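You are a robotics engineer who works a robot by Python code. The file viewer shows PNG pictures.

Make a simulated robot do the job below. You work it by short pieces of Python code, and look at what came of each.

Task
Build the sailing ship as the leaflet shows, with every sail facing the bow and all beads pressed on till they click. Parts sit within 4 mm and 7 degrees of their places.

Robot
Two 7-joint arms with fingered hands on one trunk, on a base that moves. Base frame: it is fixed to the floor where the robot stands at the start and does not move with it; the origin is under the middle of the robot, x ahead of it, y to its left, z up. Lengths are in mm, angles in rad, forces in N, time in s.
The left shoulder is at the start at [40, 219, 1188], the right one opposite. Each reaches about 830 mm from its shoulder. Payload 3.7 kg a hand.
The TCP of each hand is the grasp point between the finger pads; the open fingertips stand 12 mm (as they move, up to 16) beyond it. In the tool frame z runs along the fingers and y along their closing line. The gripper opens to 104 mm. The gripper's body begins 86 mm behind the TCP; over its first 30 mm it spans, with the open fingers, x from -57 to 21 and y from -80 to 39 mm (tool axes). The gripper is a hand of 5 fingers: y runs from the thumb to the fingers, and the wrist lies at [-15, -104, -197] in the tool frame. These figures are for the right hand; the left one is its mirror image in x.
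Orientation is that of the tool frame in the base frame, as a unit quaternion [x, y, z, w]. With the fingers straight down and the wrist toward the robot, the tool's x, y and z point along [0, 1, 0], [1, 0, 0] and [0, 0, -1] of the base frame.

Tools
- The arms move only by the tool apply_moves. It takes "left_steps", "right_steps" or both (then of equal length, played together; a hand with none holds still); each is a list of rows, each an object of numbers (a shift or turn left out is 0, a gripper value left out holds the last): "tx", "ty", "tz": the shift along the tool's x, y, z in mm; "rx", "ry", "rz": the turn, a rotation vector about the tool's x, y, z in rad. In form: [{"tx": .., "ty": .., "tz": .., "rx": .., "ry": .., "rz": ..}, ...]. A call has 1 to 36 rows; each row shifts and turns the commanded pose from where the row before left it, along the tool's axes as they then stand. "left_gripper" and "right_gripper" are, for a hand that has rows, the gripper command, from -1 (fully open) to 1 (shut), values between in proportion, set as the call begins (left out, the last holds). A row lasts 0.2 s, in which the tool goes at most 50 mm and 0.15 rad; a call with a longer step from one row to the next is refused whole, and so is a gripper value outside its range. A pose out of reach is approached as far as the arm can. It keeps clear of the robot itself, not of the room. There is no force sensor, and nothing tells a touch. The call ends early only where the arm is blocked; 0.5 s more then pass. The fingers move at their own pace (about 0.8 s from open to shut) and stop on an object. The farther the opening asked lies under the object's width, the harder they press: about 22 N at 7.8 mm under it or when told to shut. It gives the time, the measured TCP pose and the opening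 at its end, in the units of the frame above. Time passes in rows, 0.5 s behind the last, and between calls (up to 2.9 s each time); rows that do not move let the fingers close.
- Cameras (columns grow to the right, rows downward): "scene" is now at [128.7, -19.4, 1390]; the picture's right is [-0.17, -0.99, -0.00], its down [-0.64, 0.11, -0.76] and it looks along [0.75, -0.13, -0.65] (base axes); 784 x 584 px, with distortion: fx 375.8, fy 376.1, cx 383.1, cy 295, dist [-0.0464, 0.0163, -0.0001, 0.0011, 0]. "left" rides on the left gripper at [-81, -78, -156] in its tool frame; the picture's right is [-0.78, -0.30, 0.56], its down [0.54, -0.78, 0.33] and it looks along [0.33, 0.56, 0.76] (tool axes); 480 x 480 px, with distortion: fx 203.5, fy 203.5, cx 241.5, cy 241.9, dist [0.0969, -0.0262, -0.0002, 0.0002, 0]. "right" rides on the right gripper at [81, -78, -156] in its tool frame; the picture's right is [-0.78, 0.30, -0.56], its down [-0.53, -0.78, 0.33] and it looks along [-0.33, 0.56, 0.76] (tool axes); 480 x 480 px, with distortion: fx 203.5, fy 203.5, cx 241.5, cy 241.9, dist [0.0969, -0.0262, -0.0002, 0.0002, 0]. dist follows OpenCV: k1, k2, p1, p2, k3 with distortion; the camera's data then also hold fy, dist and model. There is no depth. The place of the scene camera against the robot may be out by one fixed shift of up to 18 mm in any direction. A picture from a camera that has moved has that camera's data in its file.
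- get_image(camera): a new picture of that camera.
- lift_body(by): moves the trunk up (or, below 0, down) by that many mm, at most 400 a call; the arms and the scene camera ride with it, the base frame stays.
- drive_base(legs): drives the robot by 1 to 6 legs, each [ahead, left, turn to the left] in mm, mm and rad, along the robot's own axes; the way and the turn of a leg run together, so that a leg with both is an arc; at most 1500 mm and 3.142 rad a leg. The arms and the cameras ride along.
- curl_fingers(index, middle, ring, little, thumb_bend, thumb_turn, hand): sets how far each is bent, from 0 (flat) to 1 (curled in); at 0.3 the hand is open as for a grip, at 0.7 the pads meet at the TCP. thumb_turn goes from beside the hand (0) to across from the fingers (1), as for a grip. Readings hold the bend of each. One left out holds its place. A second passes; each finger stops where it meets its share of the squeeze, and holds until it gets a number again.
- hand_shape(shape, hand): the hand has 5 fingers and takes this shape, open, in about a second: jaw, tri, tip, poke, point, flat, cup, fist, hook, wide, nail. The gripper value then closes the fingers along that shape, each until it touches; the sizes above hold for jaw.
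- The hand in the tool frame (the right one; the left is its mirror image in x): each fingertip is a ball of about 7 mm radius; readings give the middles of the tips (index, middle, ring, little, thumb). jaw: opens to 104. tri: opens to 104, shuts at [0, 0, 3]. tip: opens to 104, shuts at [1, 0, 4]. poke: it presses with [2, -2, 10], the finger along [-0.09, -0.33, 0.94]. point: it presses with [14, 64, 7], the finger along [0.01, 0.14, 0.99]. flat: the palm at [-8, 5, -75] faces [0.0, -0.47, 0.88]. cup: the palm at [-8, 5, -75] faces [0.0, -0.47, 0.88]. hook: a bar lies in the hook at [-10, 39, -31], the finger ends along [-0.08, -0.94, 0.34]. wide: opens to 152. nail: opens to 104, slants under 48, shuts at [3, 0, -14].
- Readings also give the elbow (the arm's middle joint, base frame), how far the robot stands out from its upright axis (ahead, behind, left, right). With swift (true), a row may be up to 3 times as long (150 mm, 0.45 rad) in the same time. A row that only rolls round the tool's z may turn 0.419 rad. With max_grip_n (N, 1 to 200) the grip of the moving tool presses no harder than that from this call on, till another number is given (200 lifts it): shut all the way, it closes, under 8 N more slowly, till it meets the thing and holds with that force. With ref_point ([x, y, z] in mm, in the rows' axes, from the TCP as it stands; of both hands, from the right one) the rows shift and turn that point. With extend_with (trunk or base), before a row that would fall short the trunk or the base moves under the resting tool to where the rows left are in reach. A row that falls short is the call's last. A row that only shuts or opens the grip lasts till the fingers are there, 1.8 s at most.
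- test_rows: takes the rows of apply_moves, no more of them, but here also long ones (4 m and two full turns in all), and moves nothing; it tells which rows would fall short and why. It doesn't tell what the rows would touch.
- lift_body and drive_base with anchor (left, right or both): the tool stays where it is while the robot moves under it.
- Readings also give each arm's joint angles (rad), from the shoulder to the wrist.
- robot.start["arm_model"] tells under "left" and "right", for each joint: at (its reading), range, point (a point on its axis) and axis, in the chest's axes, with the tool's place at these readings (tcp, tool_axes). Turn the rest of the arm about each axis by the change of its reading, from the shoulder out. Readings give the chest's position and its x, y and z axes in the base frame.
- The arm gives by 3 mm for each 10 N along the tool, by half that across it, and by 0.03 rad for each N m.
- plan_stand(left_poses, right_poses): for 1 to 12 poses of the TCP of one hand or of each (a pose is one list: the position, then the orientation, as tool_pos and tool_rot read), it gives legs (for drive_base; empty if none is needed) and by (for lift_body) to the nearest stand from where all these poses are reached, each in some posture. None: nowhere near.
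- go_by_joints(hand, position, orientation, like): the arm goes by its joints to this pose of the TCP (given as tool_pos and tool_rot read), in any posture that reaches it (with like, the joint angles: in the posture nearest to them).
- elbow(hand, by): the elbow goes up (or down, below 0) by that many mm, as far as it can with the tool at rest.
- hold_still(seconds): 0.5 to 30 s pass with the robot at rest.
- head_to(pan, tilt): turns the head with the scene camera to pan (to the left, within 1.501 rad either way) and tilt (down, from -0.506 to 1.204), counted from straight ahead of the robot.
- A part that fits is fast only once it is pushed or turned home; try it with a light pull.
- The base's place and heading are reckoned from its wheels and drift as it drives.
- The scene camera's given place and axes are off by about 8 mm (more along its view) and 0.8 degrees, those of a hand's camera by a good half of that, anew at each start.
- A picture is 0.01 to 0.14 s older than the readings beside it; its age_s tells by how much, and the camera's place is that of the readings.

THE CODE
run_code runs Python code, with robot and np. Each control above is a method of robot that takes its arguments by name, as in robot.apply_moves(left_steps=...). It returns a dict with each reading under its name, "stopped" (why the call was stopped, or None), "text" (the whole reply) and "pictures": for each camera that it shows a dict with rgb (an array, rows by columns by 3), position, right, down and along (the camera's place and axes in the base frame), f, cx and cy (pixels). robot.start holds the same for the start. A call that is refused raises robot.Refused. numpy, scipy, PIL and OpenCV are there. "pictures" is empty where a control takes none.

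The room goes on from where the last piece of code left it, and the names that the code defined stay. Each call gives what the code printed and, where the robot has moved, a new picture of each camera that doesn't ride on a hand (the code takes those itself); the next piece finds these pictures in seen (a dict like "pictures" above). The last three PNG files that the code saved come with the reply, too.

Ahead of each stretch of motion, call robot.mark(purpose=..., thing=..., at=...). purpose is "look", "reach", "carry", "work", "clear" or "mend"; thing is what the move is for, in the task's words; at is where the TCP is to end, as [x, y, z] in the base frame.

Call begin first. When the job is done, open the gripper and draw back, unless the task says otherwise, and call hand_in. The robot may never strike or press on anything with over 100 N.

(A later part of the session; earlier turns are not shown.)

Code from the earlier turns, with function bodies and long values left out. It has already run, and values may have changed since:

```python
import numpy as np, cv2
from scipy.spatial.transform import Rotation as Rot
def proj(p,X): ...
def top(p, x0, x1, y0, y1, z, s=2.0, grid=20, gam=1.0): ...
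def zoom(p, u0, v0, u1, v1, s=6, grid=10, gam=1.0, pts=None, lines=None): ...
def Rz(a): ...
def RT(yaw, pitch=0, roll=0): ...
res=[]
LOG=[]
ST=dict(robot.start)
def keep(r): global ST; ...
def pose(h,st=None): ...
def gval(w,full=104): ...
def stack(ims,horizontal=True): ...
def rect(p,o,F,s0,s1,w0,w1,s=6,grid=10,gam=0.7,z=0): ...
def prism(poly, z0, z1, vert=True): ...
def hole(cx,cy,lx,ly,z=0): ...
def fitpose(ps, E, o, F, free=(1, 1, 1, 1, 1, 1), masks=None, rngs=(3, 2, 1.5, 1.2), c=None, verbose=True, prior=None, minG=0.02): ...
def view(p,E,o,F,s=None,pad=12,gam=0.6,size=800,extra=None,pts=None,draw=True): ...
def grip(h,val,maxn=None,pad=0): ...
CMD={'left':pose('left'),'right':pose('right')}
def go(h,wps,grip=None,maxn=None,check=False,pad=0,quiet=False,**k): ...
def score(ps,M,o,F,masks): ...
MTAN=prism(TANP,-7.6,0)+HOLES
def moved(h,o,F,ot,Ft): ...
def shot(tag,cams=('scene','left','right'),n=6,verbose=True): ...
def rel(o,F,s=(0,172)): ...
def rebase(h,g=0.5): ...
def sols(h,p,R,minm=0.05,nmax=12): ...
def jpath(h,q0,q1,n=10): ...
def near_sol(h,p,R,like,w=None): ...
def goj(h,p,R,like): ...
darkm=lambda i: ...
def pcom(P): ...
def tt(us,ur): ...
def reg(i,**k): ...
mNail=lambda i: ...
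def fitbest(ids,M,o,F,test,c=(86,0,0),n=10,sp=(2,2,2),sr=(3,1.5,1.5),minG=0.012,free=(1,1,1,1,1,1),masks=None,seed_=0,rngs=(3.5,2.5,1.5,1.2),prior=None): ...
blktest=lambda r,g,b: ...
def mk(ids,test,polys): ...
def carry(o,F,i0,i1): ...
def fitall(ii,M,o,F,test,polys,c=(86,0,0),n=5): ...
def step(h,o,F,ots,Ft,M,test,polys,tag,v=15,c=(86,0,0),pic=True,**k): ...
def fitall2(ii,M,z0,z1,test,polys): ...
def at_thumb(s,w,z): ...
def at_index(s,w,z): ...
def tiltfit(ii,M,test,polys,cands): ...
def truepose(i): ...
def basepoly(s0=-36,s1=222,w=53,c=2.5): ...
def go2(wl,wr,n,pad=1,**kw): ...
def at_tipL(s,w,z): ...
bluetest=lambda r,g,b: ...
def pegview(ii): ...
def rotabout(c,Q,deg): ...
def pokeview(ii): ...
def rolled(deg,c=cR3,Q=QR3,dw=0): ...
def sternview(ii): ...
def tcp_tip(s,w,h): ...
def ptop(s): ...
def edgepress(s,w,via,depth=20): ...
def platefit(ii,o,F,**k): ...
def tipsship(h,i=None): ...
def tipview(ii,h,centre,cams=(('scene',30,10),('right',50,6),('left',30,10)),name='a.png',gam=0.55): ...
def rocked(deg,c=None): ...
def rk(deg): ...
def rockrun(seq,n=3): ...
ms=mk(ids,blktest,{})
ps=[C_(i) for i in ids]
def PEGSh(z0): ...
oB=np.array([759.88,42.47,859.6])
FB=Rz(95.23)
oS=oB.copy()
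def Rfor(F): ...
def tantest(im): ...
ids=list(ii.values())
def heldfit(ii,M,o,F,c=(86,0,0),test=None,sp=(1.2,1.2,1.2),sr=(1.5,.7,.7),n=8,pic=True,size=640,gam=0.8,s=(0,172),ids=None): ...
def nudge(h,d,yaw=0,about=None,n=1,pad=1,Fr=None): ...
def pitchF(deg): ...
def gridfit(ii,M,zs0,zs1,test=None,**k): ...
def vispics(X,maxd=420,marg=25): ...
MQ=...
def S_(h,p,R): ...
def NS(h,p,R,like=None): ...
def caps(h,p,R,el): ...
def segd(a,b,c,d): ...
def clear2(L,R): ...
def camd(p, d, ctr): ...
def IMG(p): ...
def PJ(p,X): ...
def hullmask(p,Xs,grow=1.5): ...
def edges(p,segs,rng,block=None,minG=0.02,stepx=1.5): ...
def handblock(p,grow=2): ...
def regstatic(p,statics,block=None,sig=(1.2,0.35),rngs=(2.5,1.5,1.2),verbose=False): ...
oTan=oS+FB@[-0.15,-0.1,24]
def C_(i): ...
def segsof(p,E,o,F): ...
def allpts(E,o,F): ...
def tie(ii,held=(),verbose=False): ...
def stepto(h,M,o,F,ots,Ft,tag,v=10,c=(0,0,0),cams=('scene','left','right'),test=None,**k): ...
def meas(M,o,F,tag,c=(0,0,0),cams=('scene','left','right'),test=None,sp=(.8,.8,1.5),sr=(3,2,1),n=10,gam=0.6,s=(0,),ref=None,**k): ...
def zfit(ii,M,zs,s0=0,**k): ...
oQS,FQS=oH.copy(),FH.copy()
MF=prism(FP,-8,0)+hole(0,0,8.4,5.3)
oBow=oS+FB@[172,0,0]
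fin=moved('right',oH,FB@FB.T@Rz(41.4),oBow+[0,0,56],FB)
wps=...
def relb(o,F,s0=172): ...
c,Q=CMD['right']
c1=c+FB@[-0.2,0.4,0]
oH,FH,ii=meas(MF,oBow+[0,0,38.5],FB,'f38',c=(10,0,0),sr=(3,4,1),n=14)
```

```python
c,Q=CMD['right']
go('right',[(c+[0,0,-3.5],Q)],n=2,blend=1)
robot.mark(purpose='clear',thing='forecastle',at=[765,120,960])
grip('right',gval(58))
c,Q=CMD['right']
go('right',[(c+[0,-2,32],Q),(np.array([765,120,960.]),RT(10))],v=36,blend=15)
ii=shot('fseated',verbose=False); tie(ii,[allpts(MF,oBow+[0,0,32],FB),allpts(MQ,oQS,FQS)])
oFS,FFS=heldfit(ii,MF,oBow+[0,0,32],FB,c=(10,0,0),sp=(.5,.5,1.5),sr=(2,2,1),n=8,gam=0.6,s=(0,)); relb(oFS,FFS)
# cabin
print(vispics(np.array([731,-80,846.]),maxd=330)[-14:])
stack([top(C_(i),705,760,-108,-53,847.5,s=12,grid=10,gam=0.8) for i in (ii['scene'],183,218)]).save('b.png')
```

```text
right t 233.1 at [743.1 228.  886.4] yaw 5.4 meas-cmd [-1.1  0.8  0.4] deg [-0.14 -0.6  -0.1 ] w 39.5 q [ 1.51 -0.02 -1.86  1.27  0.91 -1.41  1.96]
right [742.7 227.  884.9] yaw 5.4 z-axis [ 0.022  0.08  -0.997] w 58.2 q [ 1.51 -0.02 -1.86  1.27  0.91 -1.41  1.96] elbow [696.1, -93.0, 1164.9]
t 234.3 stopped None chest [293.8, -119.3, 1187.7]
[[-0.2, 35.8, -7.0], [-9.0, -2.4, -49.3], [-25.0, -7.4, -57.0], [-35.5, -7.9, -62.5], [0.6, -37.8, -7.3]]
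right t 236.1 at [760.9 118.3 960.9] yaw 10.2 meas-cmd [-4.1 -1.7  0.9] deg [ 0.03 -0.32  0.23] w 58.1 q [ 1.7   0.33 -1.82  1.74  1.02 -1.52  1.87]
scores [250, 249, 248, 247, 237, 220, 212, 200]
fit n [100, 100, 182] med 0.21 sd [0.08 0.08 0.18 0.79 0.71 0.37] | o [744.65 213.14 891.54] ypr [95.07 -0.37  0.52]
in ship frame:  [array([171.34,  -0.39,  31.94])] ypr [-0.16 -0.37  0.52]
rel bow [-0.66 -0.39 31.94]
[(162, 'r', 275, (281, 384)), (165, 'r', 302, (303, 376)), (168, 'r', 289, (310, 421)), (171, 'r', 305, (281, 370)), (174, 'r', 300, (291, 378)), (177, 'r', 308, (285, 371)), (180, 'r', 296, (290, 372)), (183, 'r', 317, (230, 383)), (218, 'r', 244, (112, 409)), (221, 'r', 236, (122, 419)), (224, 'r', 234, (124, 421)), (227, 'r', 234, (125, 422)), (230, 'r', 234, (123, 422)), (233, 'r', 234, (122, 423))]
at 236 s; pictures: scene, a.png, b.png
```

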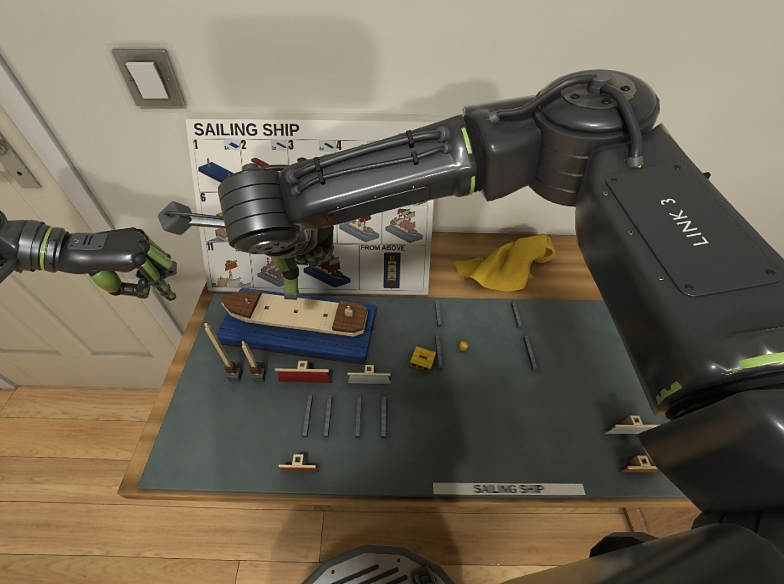

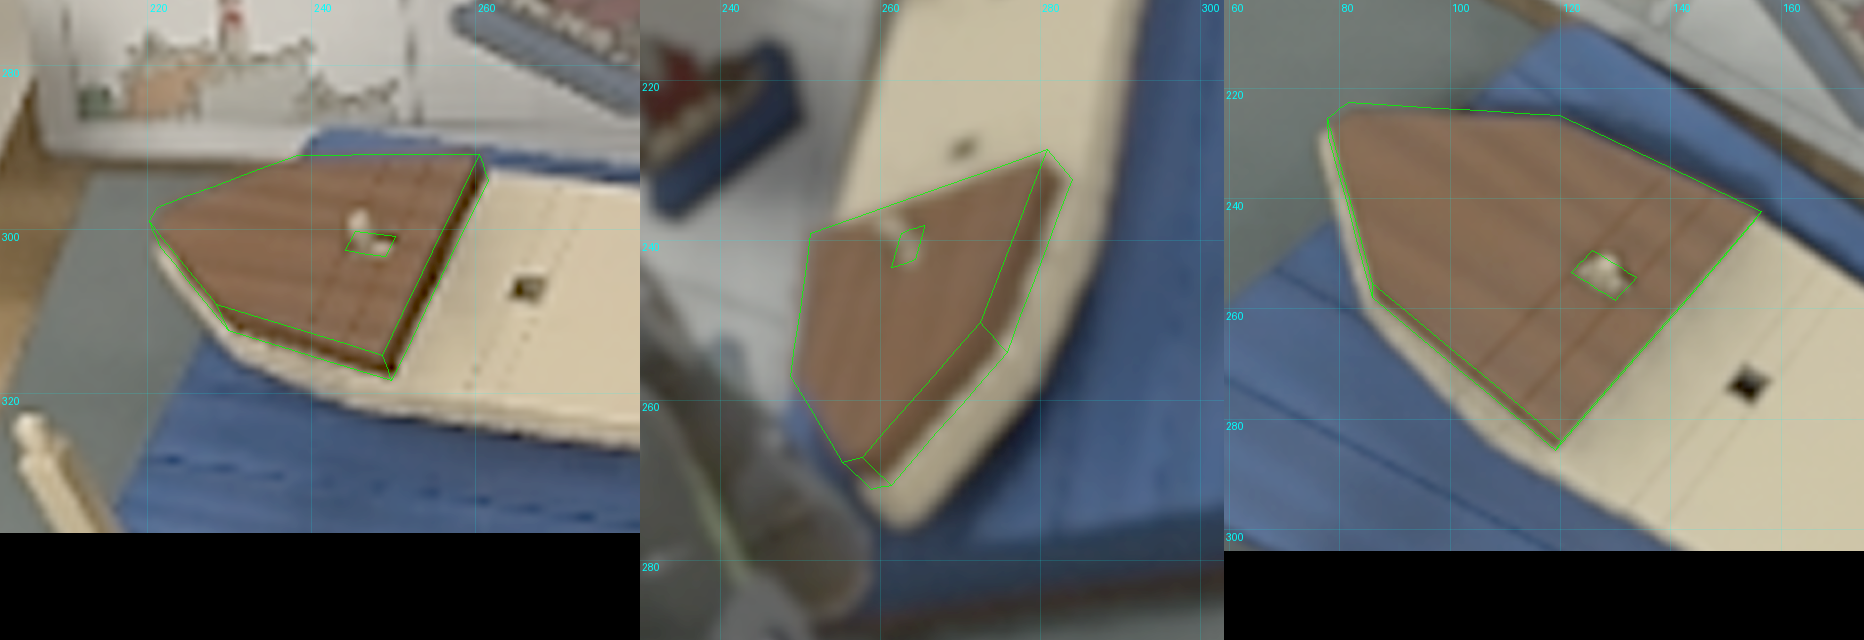

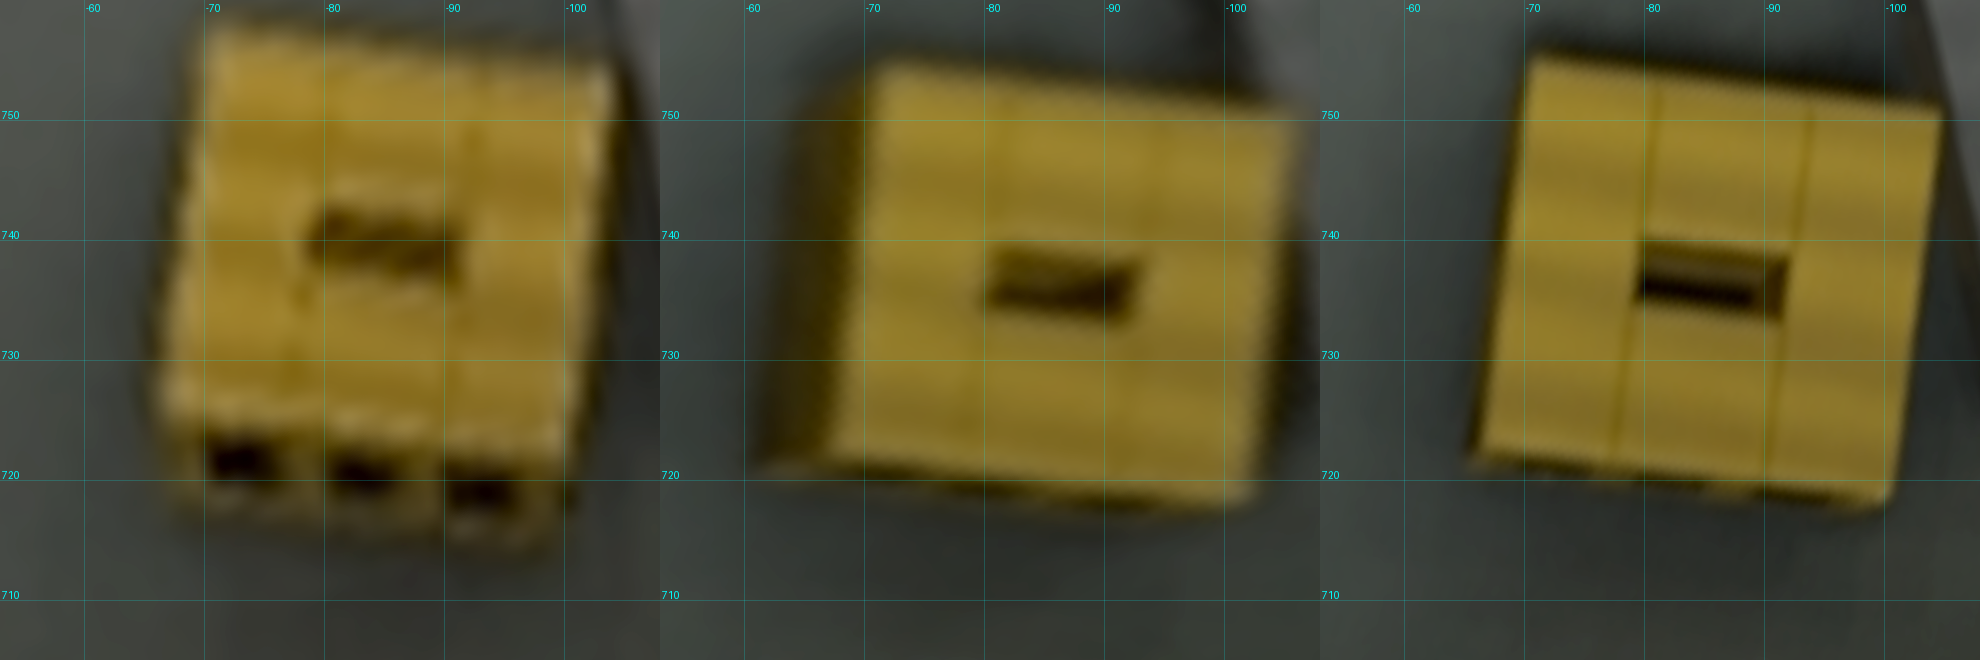

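```python
best_=None
for th in (11,12,13,14):
    MC=prism(np.array([(-17,-16.5),(17,-16.5),(17,16.5),(-17,16.5)]),-th,0)+hole(0,0,12.4,5.3)
    o_,F_=fitpose([C_(i) for i in (ii['scene'],183,218,181,234)],MC,np.array([736.5,-85.5,850.]),Rz(83.3),free=(1,1,1,0,0,1),c=(0,0,0),rngs=(2.5,1.5,1.2))
    print(th,score([C_(i) for i in (ii['scene'],183,218,181,234)],MC,o_,F_,[None]*5))
MC=prism(np.array([(-17,-16.5),(17,-16.5),(17,16.5),(-17,16.5)]),-12,0)+hole(0,0,12.4,5.3)
oC,FC=o_,F_
stack([view(C_(i),MC,oC,FC,size=600,pad=14,gam=0.7) for i in (ii['scene'],183,218)]).save('a.png')
```

```text
fit n [62, 110, 210, 66, 78] med 0.28 sd [0.08 0.07 0.24 0.42] | o [736.48 -85.25 849.2 ] ypr [82.67  0.    0.  ]
11 (np.float64(328.7195993665056), 547)
fit n [59, 116, 212, 66, 78] med 0.22 sd [0.08 0.07 0.23 0.42] | o [736.53 -85.29 849.08] ypr [82.73  0.    0.  ]
12 (np.float64(344.6343285092197), 545)
fit n [60, 113, 214, 66, 78] med 0.27 sd [0.08 0.07 0.23 0.39] | o [736.53 -85.27 849.23] ypr [82.64  0.    0.  ]
13 (np.float64(348.8328955106573), 539)
fit n [61, 115, 210, 66, 78] med 0.21 sd [0.08 0.07 0.23 0.37] | o [736.5  -85.25 849.4 ] ypr [82.68  0.    0.  ]
14 (np.float64(346.4729292816391), 543)
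at 236 s; pictures: a.png
```

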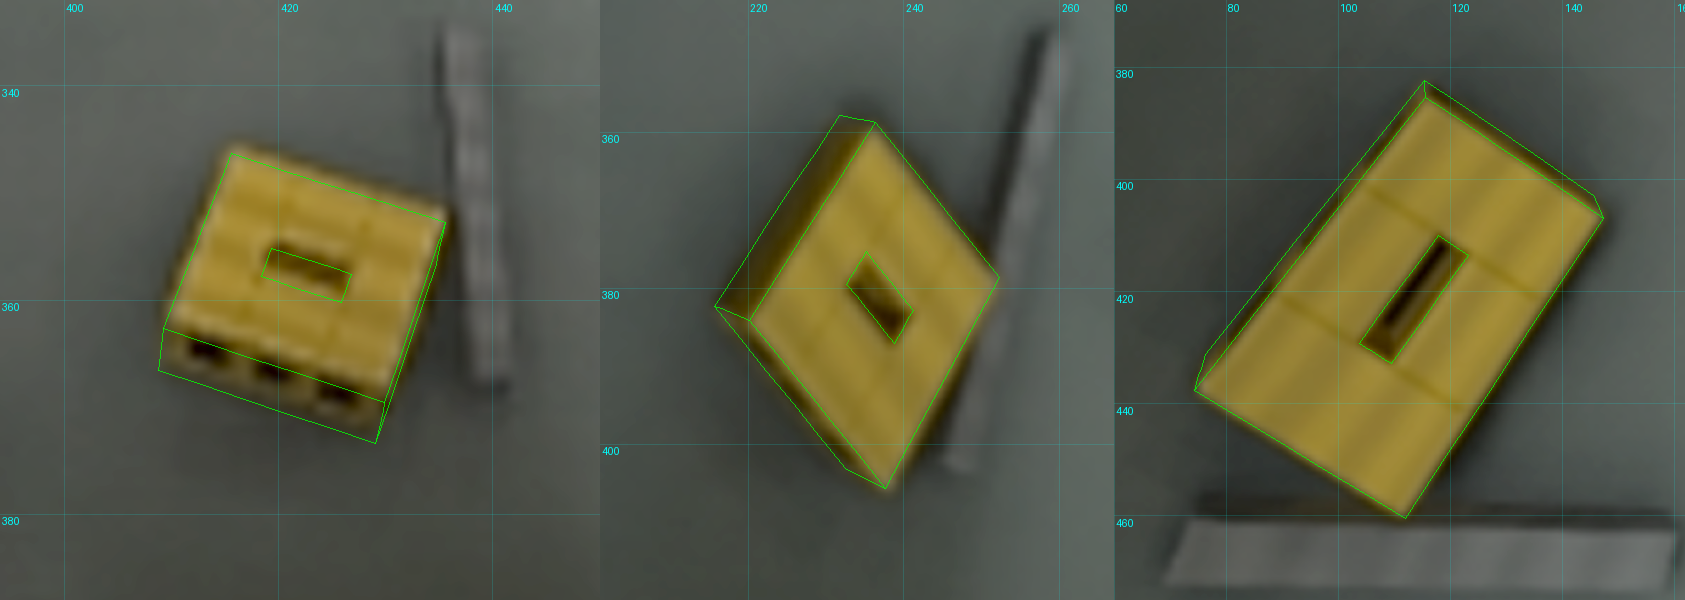

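```python
out=[]
for i in (186,188,235,237):
    p=C_(i); uv=np.ravel(proj(p,oC)); d=oC-p['position']; print(i,np.round(uv),np.round(d),round(d@p['along']/np.linalg.norm(d),2))
    if d@p['along']>0 and 15<uv[0]<465 and 15<uv[1]<465: out.append(zoom(p,max(0,int(uv[0])-25),max(0,int(uv[1])-25),min(480,int(uv[0])+25),min(480,int(uv[1])+25),s=10,gam=0.6))
out.append(zoom(C_(117),215,35,315,135,s=6,gam=0.9))
stack(out).save('a.png')
```

```text
186 [361. 315.] [-213.  290. -179.] 0.83
188 [352. 314.] [-215.  288. -191.] 0.85
235 [ 2.11316310e+10 -1.88859329e+10] [-136.  361. -170.] -0.27
237 [ 2.08605680e+10 -1.89971687e+10] [-141.  360. -167.] -0.27
at 236 s; pictures: a.png
```

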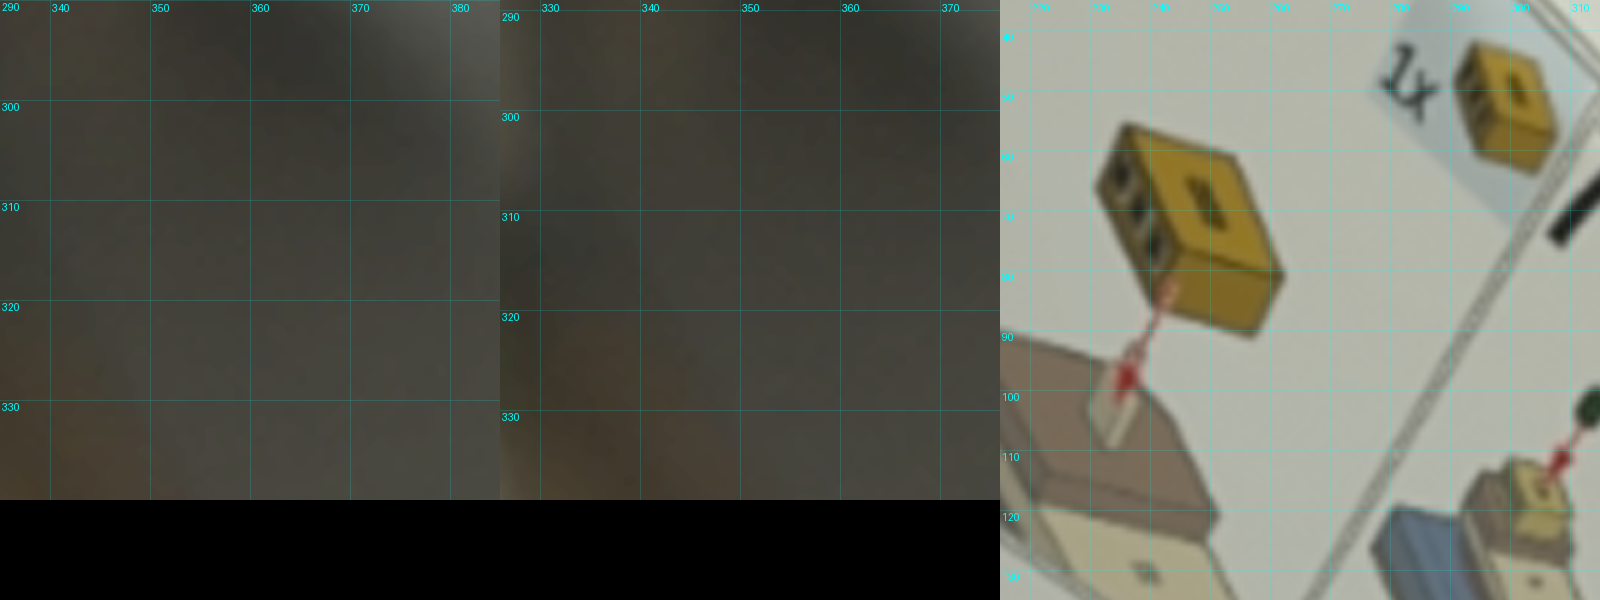

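```python
out=[]
for i in range(len(LOG)):
    if LOG[i]['cam']=='scene': continue
    try: p=C_(i)
    except Exception: continue
    d=oC-p['position']; ca=d@p['along']/np.linalg.norm(d); side=(FC.T@(p['position']-oC))
    if ca>0.55 and side[1]<-22:
        uv=np.ravel(proj(p,oC))
        if 10<uv[0]<470 and 10<uv[1]<470:
            print(i,LOG[i]['cam'],np.round(side),np.round(uv)); out.append(zoom(p,max(0,int(uv[0])-20),max(0,int(uv[1])-20),min(480,int(uv[0])+20),min(480,int(uv[1])+20),s=8,gam=0.6))
if out: stack(out[:6]).save('a.png')
```

```text
13 right [-276. -160.  217.] [327. 375.]
15 right [-274. -161.  153.] [374. 381.]
17 right [-273. -161.  154.] [374. 382.]
19 right [-274. -162.  153.] [375. 381.]
21 right [-258. -168.  152.] [370. 403.]
23 right [-258. -168.  188.] [340. 393.]
186 right [-261. -248.  179.] [361. 315.]
188 right [-258. -250.  191.] [352. 314.]
at 236 s; pictures: a.png
```

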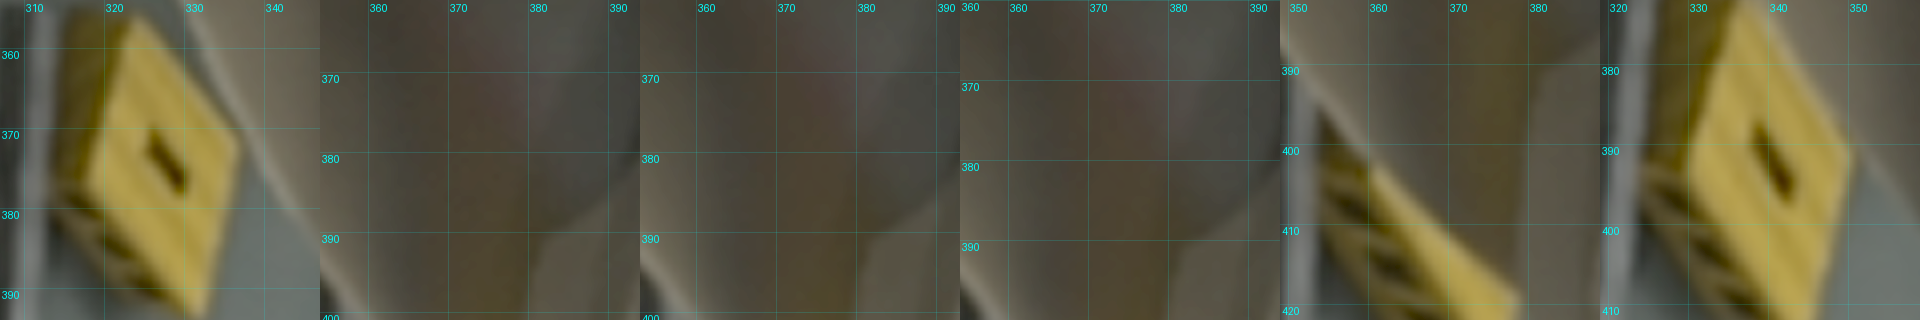

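```python
STAT=[(MTAN,oTan,FB),(MQ,oQS,FQS),(MF,oFS,FFS)]
keep(robot.hand_shape(shape='tri',hand='right'))
RgC=Rfor(FC); pgC=oC+FC@[5,0,0]; pgC[2]=850.5
robot.mark(purpose='reach',thing='cabin',at=[float(x) for x in pgC])
wps=[(np.array([752,-40,950.]),RT(0)),(pgC+[0,0,55],RgC),(pgC+[1,0.5,22],RgC)]
go('right',wps,grip=gval(45),v=38,blend=25,check=True,pad=1)
ii=shot('chover',verbose=True)
o_,F_=fitbest([ii['right'],218,183],MC,oC,FC,None,n=4,c=(0,0,0),free=(1,1,1,0,0,1),sp=(.5,.5,.5),sr=(0,0,1))
p_,R_=truepose(ii['right']); print(p_-pose('right')[0])
print(np.round([F_.T@(p_+R_@np.array(t)-o_) for t in ST['right_fingertips']],1))
stack([view(C_(ii['right']),MC,o_,F_,size=800,pad=25,gam=0.6),rect(C_(218),o_,F_,-35,25,-45,30,s=10,z=-5,gam=0.6)]).save('a.png')
```

```text
right t 239.9 at [736.3 -80.2 870.4] yaw -7.4 meas-cmd [-1.8 -0.4 -2.1] deg [ 0.15 -0.17 -0.06] w 45.6 q [ 1.57  0.76 -2.03  2.27  0.77 -1.66  2.34]
reg 250 scene n 177 med 0.07 [-0.4  0.2 -0.7  0.5 -1.2  0.9]
reg 251 left n 85 med 0.15 [-0.4  0.3  0.2  1.3  0.5  0.5]
reg 252 right n 12 med 0.15 [-0.1 -1.4 -0.8 -1.7  1.4 -1.9]
scores [300, 299, 298, 289]
fit n [133, 212, 114] med 0.28 sd [0.08 0.09 0.27 0.4 ] | o [736.52 -85.29 848.99] ypr [82.67  0.    0.  ]
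[-0.46030407 -1.80232901 -0.72732625]
[[ 11.  -29.4  16.5]
 [ -6.1 -28.   16.9]
 [-23.1   8.4  75.4]
 [-33.6   9.7  83. ]
 [  3.7  31.9  17.9]]
at 240 s; pictures: scene, a.png
```

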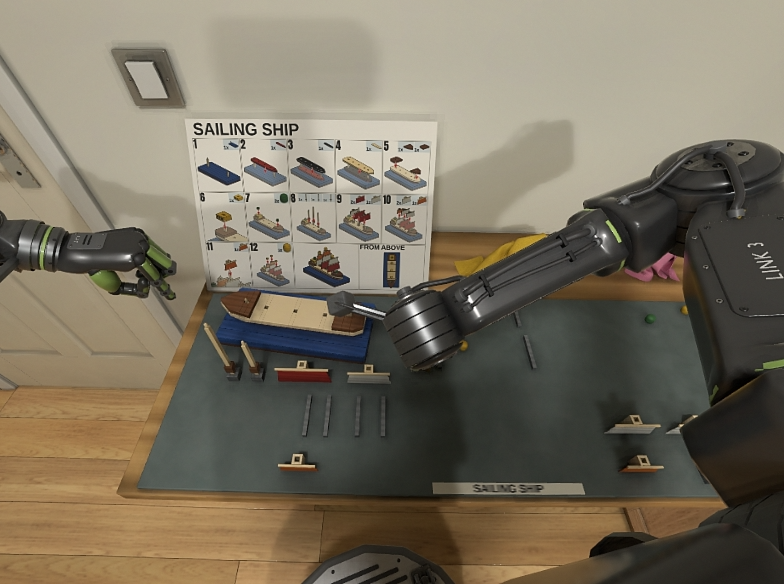

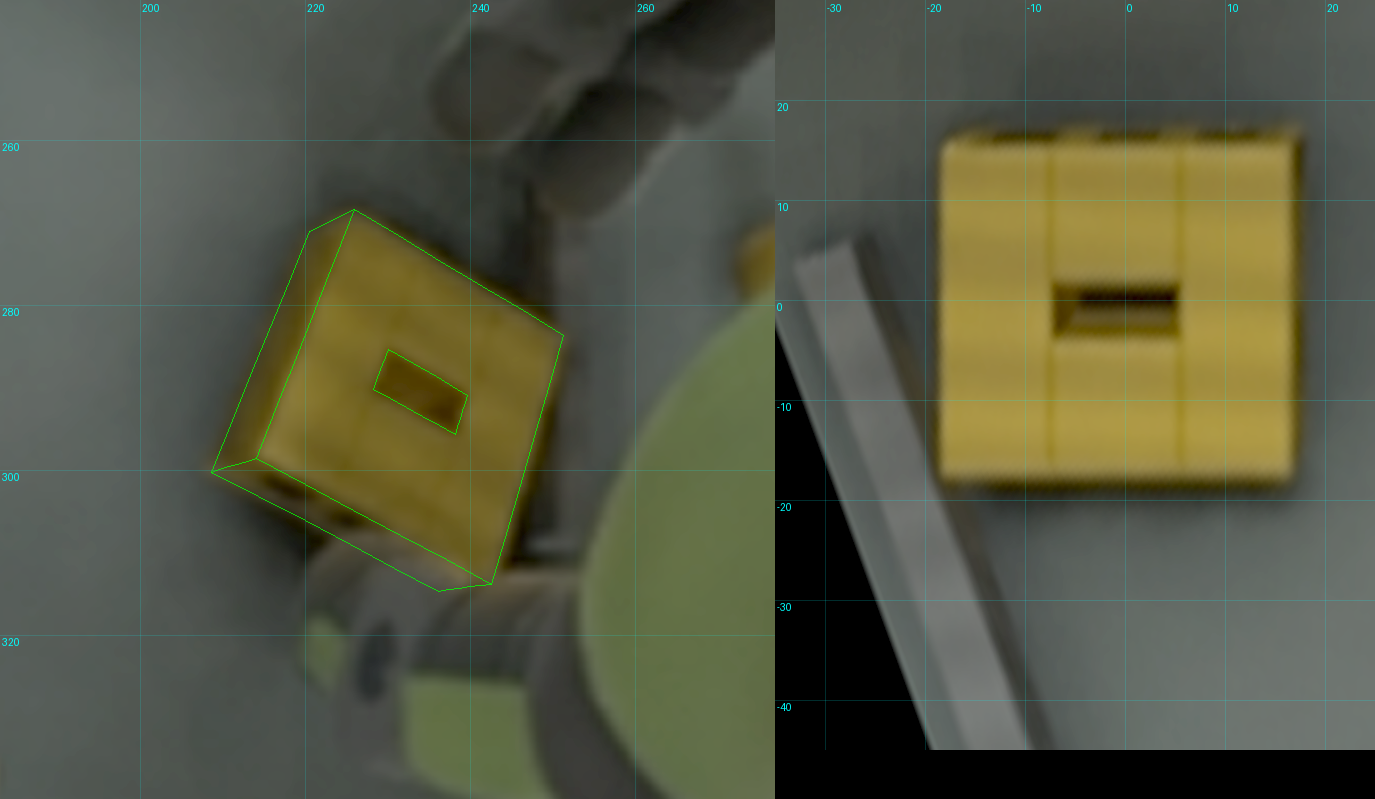

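```python
oC,FC=o_,F_
c,Q=CMD['right']; cg=c+FC@[0.8,-1.5,-19.0]
go('right',[(cg,Q)],v=10,blend=1)
grip('right',gval(26),maxn=10,pad=1)
robot.mark(purpose='carry',thing='cabin',at=[float(x) for x in oB+FB@[4,0,45]])
fin=moved('right',oC,FC,oS+[0,0,72],FB)
wps=[(cg+[0,0,45],Q),(np.array([750,-15,948.]),RT(0)),(fin[0]+[0,-4,14],fin[1]),fin]
go('right',wps,v=30,blend=18,check=True,pad=1)
print(ST['right_fingertips'])
oH,FH,ii=meas(MC,oS+[0,0,72],FB,'cover',sp=(1.5,1.5,2),sr=(3,3,1),n=16,gam=0.8)
```

```text
right t 241.0 at [738.5 -79.4 852.8] yaw -7.2 meas-cmd [-1.2 -0.2 -0.7] deg [ 0.14 -0.33  0.11] w 45.6 q [ 1.52  0.75 -2.05  2.23  0.72 -1.64  2.34]
right [738.4 -79.7 853.1] yaw -7.4 z-axis [ 0.006  0.002 -1.   ] w 26.6 q [ 1.52  0.75 -2.05  2.23  0.72 -1.64  2.34] elbow [760.1, -320.0, 1165.0]
t 242.7 stopped None chest [293.8, -119.8, 1184.9]
[[8.3, 20.0, 4.1], [-8.3, 20.2, 3.4], [-24.9, -6.0, -62.9], [-36.0, -6.7, -68.1], [-0.3, -22.8, 2.5]]
right t 246.0 at [759.7  47.2 935.6] yaw 5.3 meas-cmd [-2.  -1.9 -0.5] deg [0.16 0.01 0.03] w 27.4 q [ 1.67  0.51 -1.87  1.96  0.95 -1.56  2.01]
[[8.9, 20.2, 4.3], [-8.3, 20.2, 3.4], [-25.1, -4.5, -62.9], [-36.6, -6.2, -69.0], [-0.6, -24.2, 2.7]]
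scores [130, 130, 128, 128, 128, 128, 128, 127, 127, 126, 126, 126, 124, 119, 107, 106]
fit n [72, 45, 108] med 0.29 sd [0.18 0.15 0.26 1.3  1.46 0.94] | o [761.62  42.07 930.43] ypr [95.72 -4.85 -1.15]
in ship frame:  [array([-0.55, -1.69, 70.83])] ypr [ 0.49 -4.85 -1.15]
at 246 s; pictures: scene, a.png
```

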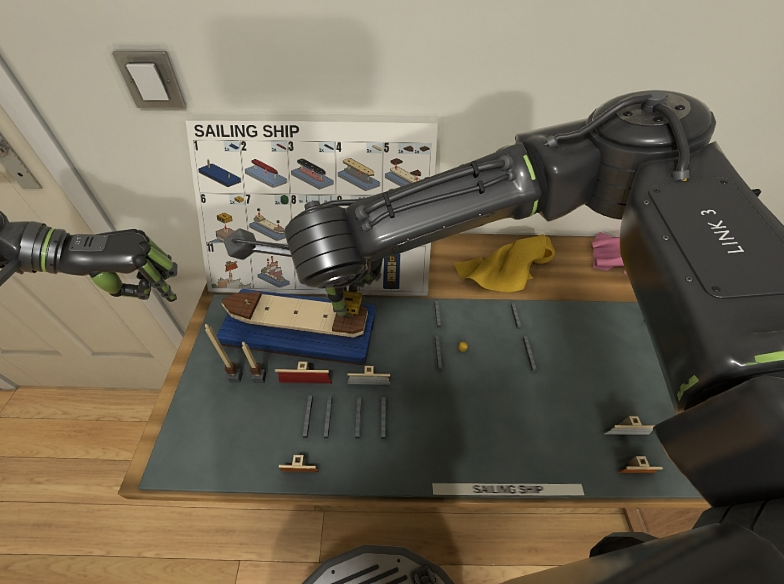

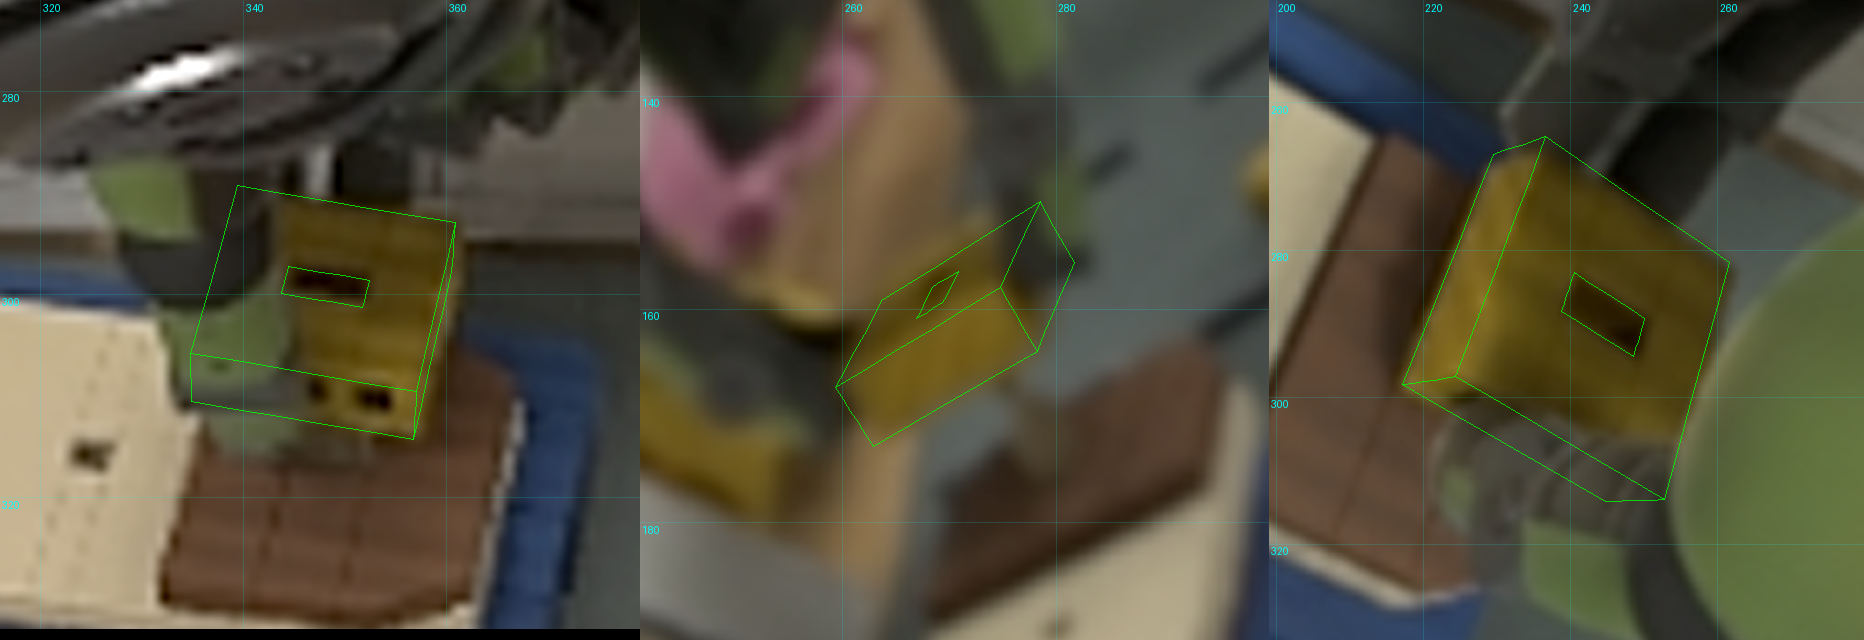

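```python
def yeltest(im):
    im=np.asarray(im,float); return (im[...,0]>im[...,2]*2.2)&(im[...,1]>im[...,2]*1.8)&(im[...,0]>im[...,1]*1.05)&(im[...,0]<im[...,1]*1.6)
ids=list(ii.values()); ps=[C_(i) for i in ids]; ms=mk(ids,yeltest,{})
res=[]
for pt in (-4,-8,-12,-16,-20):
    for ds in (-1,-2.5):
        try:
            o_,F_=fitpose(ps,MC,oS+FB@[ds,-1.2,71],pitchF(pt),masks=ms,c=(0,0,-5),rngs=(2.5,1.5,1.2),verbose=False)
            res.append((score(ps,MC,o_,F_,ms)[0],pt,o_,F_))
        except Exception as e: print(e)
res.sort(key=lambda r:-r[0])
for r in res[:5]: print(round(r[0]),r[1],end=' '); rel(r[2],r[3],(0,))
oH,FH=res[0][2:]
stack([view(C_(i),MC,oH,FH,size=620,pad=10,gam=0.6) for i in ids]).save('a.png')
stack([view(C_(i),MC,oH,FH,size=620,pad=10,gam=0.6,draw=False) for i in ids]).save('b.png')
```

```text
Traceback (most recent call last):
  File "code158", line 3, in <module>
    ids=list(ii.values()); ps=[C_(i) for i in ids]; ms=mk(ids,yeltest,{})
                                                       ~~^^^^^^^^^^^^^^^^
  File "code63", line 4, in mk
    def mk(ids,test,polys): return [colmask(C_(i),test,2)*(pmask(C_(i),polys) if LOG[i]['cam']=='right' else 1) for i in ids]
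                                    ~~~~~~~^^^^^^^^^^^^^^
TypeError: yeltest() takes 1 positional argument but 3 were given
at 246 s; pictures: none, as the robot has not moved
```

```python
def yeltest(r,g,b): return (r>b*2.2)&(g>b*1.8)&(r>g*1.05)&(r<g*1.6)
ms=mk(ids,yeltest,{})
res=[]
for pt in (-4,-8,-12,-16,-20):
    for ds in (-1,-2.5):
        try:
            o_,F_=fitpose(ps,MC,oS+FB@[ds,-1.2,71],pitchF(pt),masks=ms,c=(0,0,-5),rngs=(2.5,1.5,1.2),verbose=False)
            res.append((score(ps,MC,o_,F_,ms)[0],pt,o_,F_))
        except Exception as e: print(e)
res.sort(key=lambda r:-r[0])
for r in res[:5]: print(round(r[0]),r[1],end=' '); rel(r[2],r[3],(0,))
oH,FH=res[0][2:]
stack([view(C_(i),MC,oH,FH,size=620,pad=10,gam=0.6) for i in ids]).save('a.png')
stack([view(C_(i),MC,oH,FH,size=620,pad=10,gam=0.6,draw=False) for i in ids]).save('b.png')
```

```text
113 -8 in ship frame:  [array([-0.57, -1.56, 71.05])] ypr [ 0.37 -4.85 -0.46]
113 -16 in ship frame:  [array([-0.38, -1.49, 71.32])] ypr [ 0.59 -5.77 -0.49]
112 -4 in ship frame:  [array([-0.58, -1.6 , 70.93])] ypr [ 0.22 -4.64 -0.33]
112 -12 in ship frame:  [array([-0.57, -1.59, 71.05])] ypr [ 0.27 -4.74 -0.2 ]
111 -8 in ship frame:  [array([-0.61, -1.58, 70.93])] ypr [ 0.31 -4.63 -0.77]
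at 246 s; pictures: a.png, b.png
```

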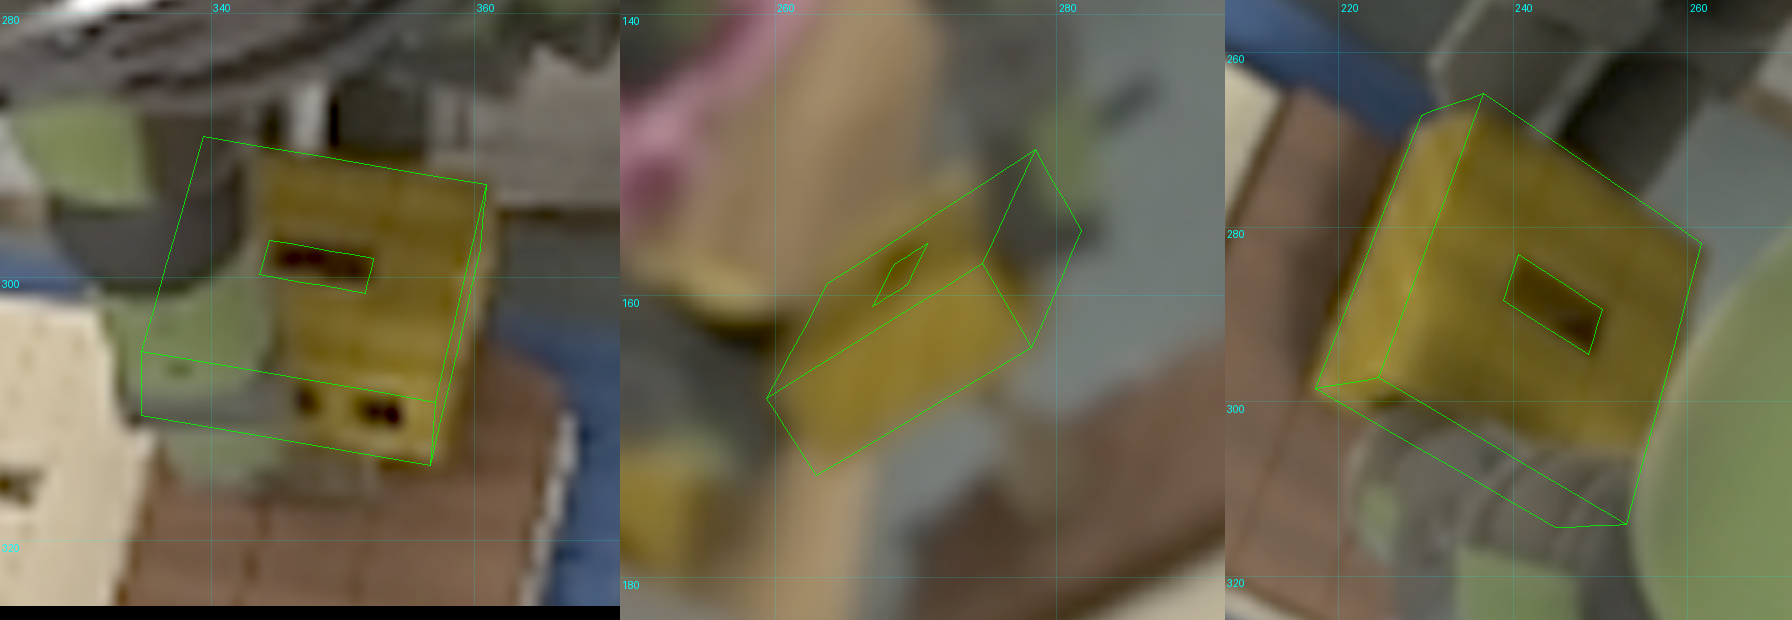

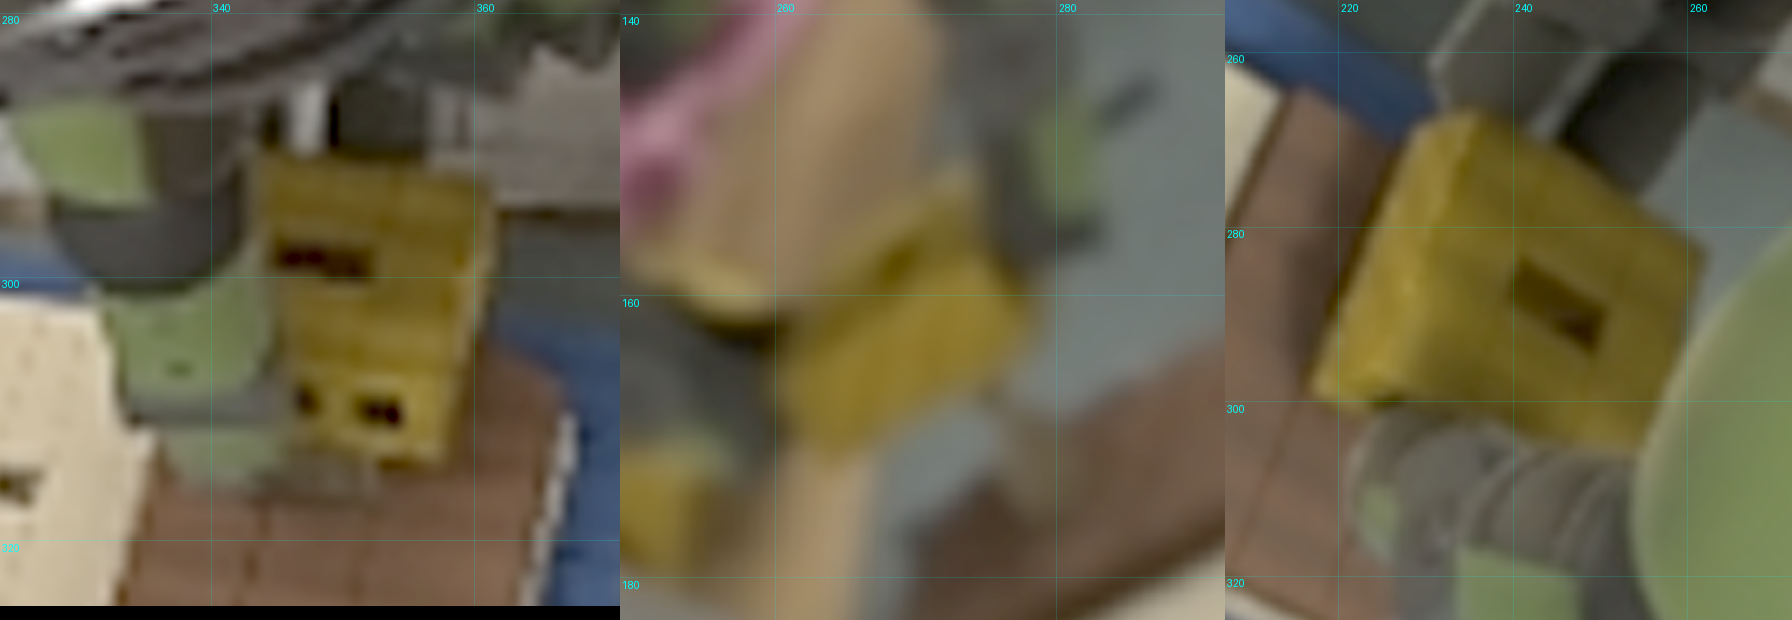

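```python
oH,FH,ii=stepto('right',MC,oH,FH,[oS+[0,0,68],oS+[0,0,59]],pitchF(-0.7),'cpre',test=yeltest,c=(0,0,-5),sr=(2,2,1),n=10,gam=0.6)
```

```text
right t 247.5 at [757.8  50.1 921.8] yaw 4.9 meas-cmd [-2.3  0.2 -1.7] deg [-0.12 -0.19 -0.02] w 28.8 q [ 1.65  0.44 -1.88  1.9   0.98 -1.6   1.98]
scores [128, 128, 127, 127, 127, 127, 127, 126, 124, 90]
fit n [61, 37, 108] med 0.21 sd [0.19 0.17 0.25 1.2  1.31 0.79] | o [760.14  43.71 918.87] ypr [93.22  3.27  2.35]
in ship frame:  [array([ 1.21, -0.37, 59.27])] ypr [-2.01  3.27  2.35]
at 247 s; pictures: scene, a.png
```

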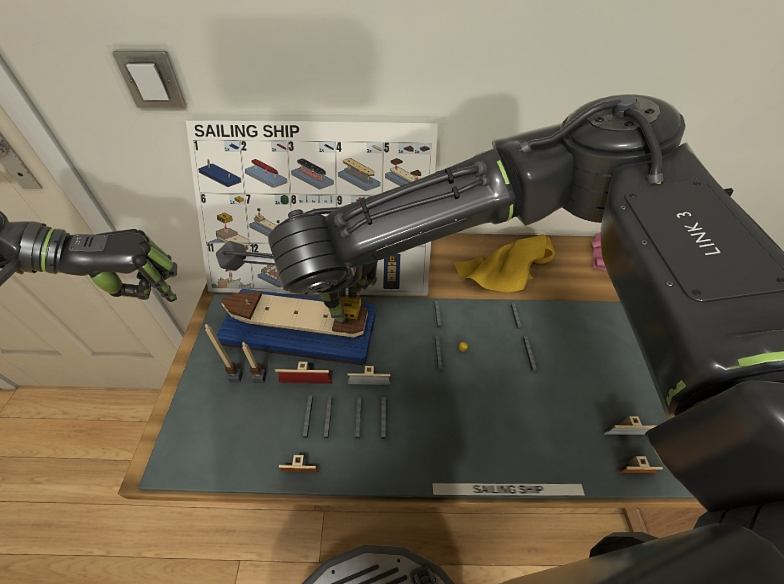

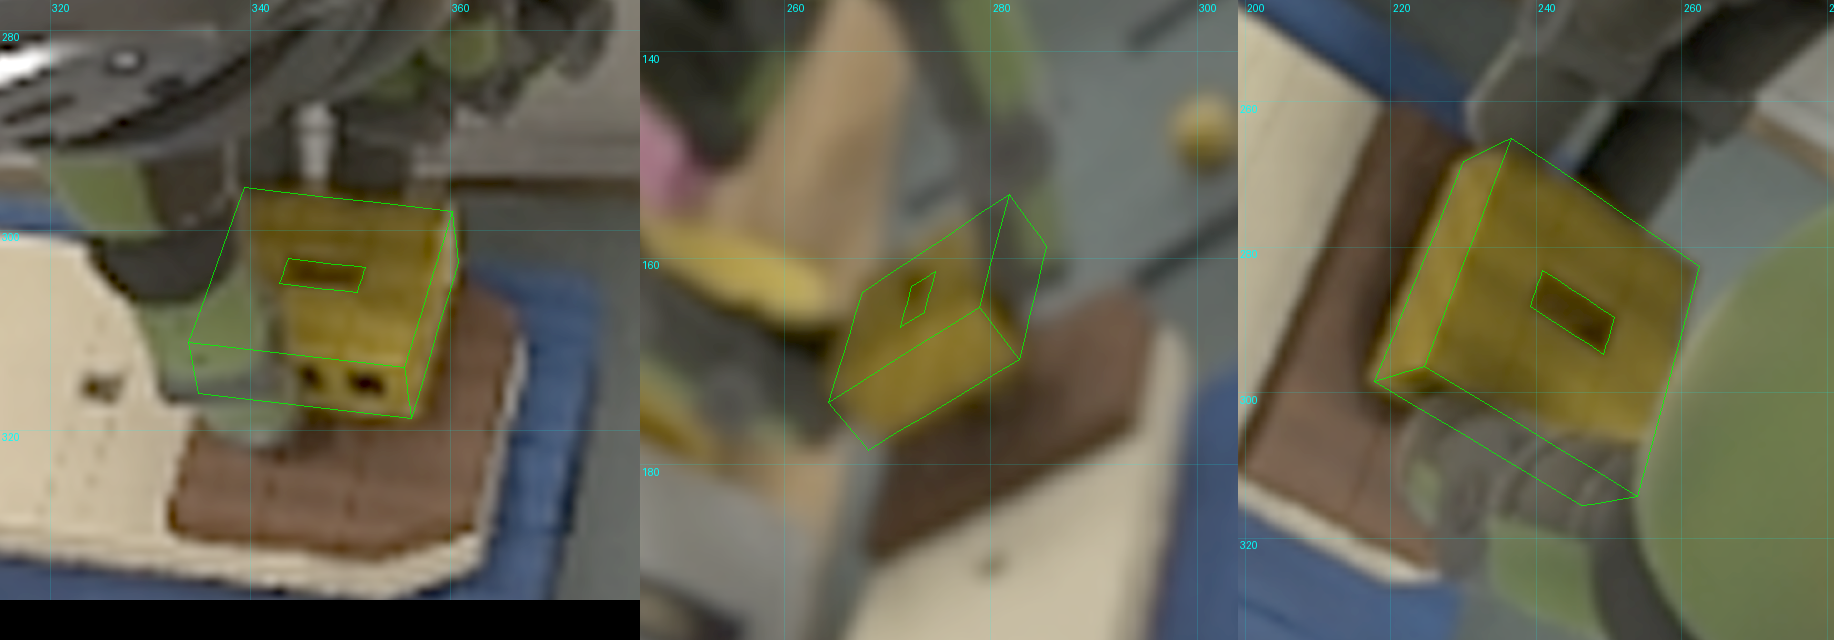

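```python
c,Q=CMD['right']; pb=oH+FH@[0,0,-12]; D=Rz(1.0)@Rot.from_rotvec(FB[:,1]*np.radians(-2.0)).as_matrix()
c1=pb+D@(c-pb)+FB@[-0.7,0,0]
go('right',[(c1,D@Q),(c1+[0,0,-6.5],D@Q)],n=4,blend=1,pad=1)
oH,FH,ii=meas(MC,oS+[0,0,54],FB,'c53',test=yeltest,c=(0,0,-5),sr=(2,2,1),n=10,gam=0.6); print(ST['right_fingertips'])
```

```text
right t 249.0 at [758.9  48.5 917.2] yaw 6.2 meas-cmd [-1.2 -0.2 -0.1] deg [-0.   -0.25  0.27] w 28.8 q [ 1.65  0.47 -1.9   1.92  0.95 -1.55  2.  ]
scores [112, 112, 111, 110, 110, 110, 110, 110, 110, 107]
fit n [57, 31, 107] med 0.26 sd [0.21 0.17 0.31 1.2  1.46 0.9 ] | o [760.24  42.64 912.11] ypr [95.25  0.36  1.64]
in ship frame:  [array([ 0.14, -0.38, 52.51])] ypr [0.02 0.36 1.64]
[[7.8, 20.4, 4.3], [-9.4, 20.0, 4.1], [-25.3, -6.5, -61.8], [-35.4, -7.1, -67.8], [-0.2, -23.4, 3.5]]
at 249 s; pictures: scene, a.png
```

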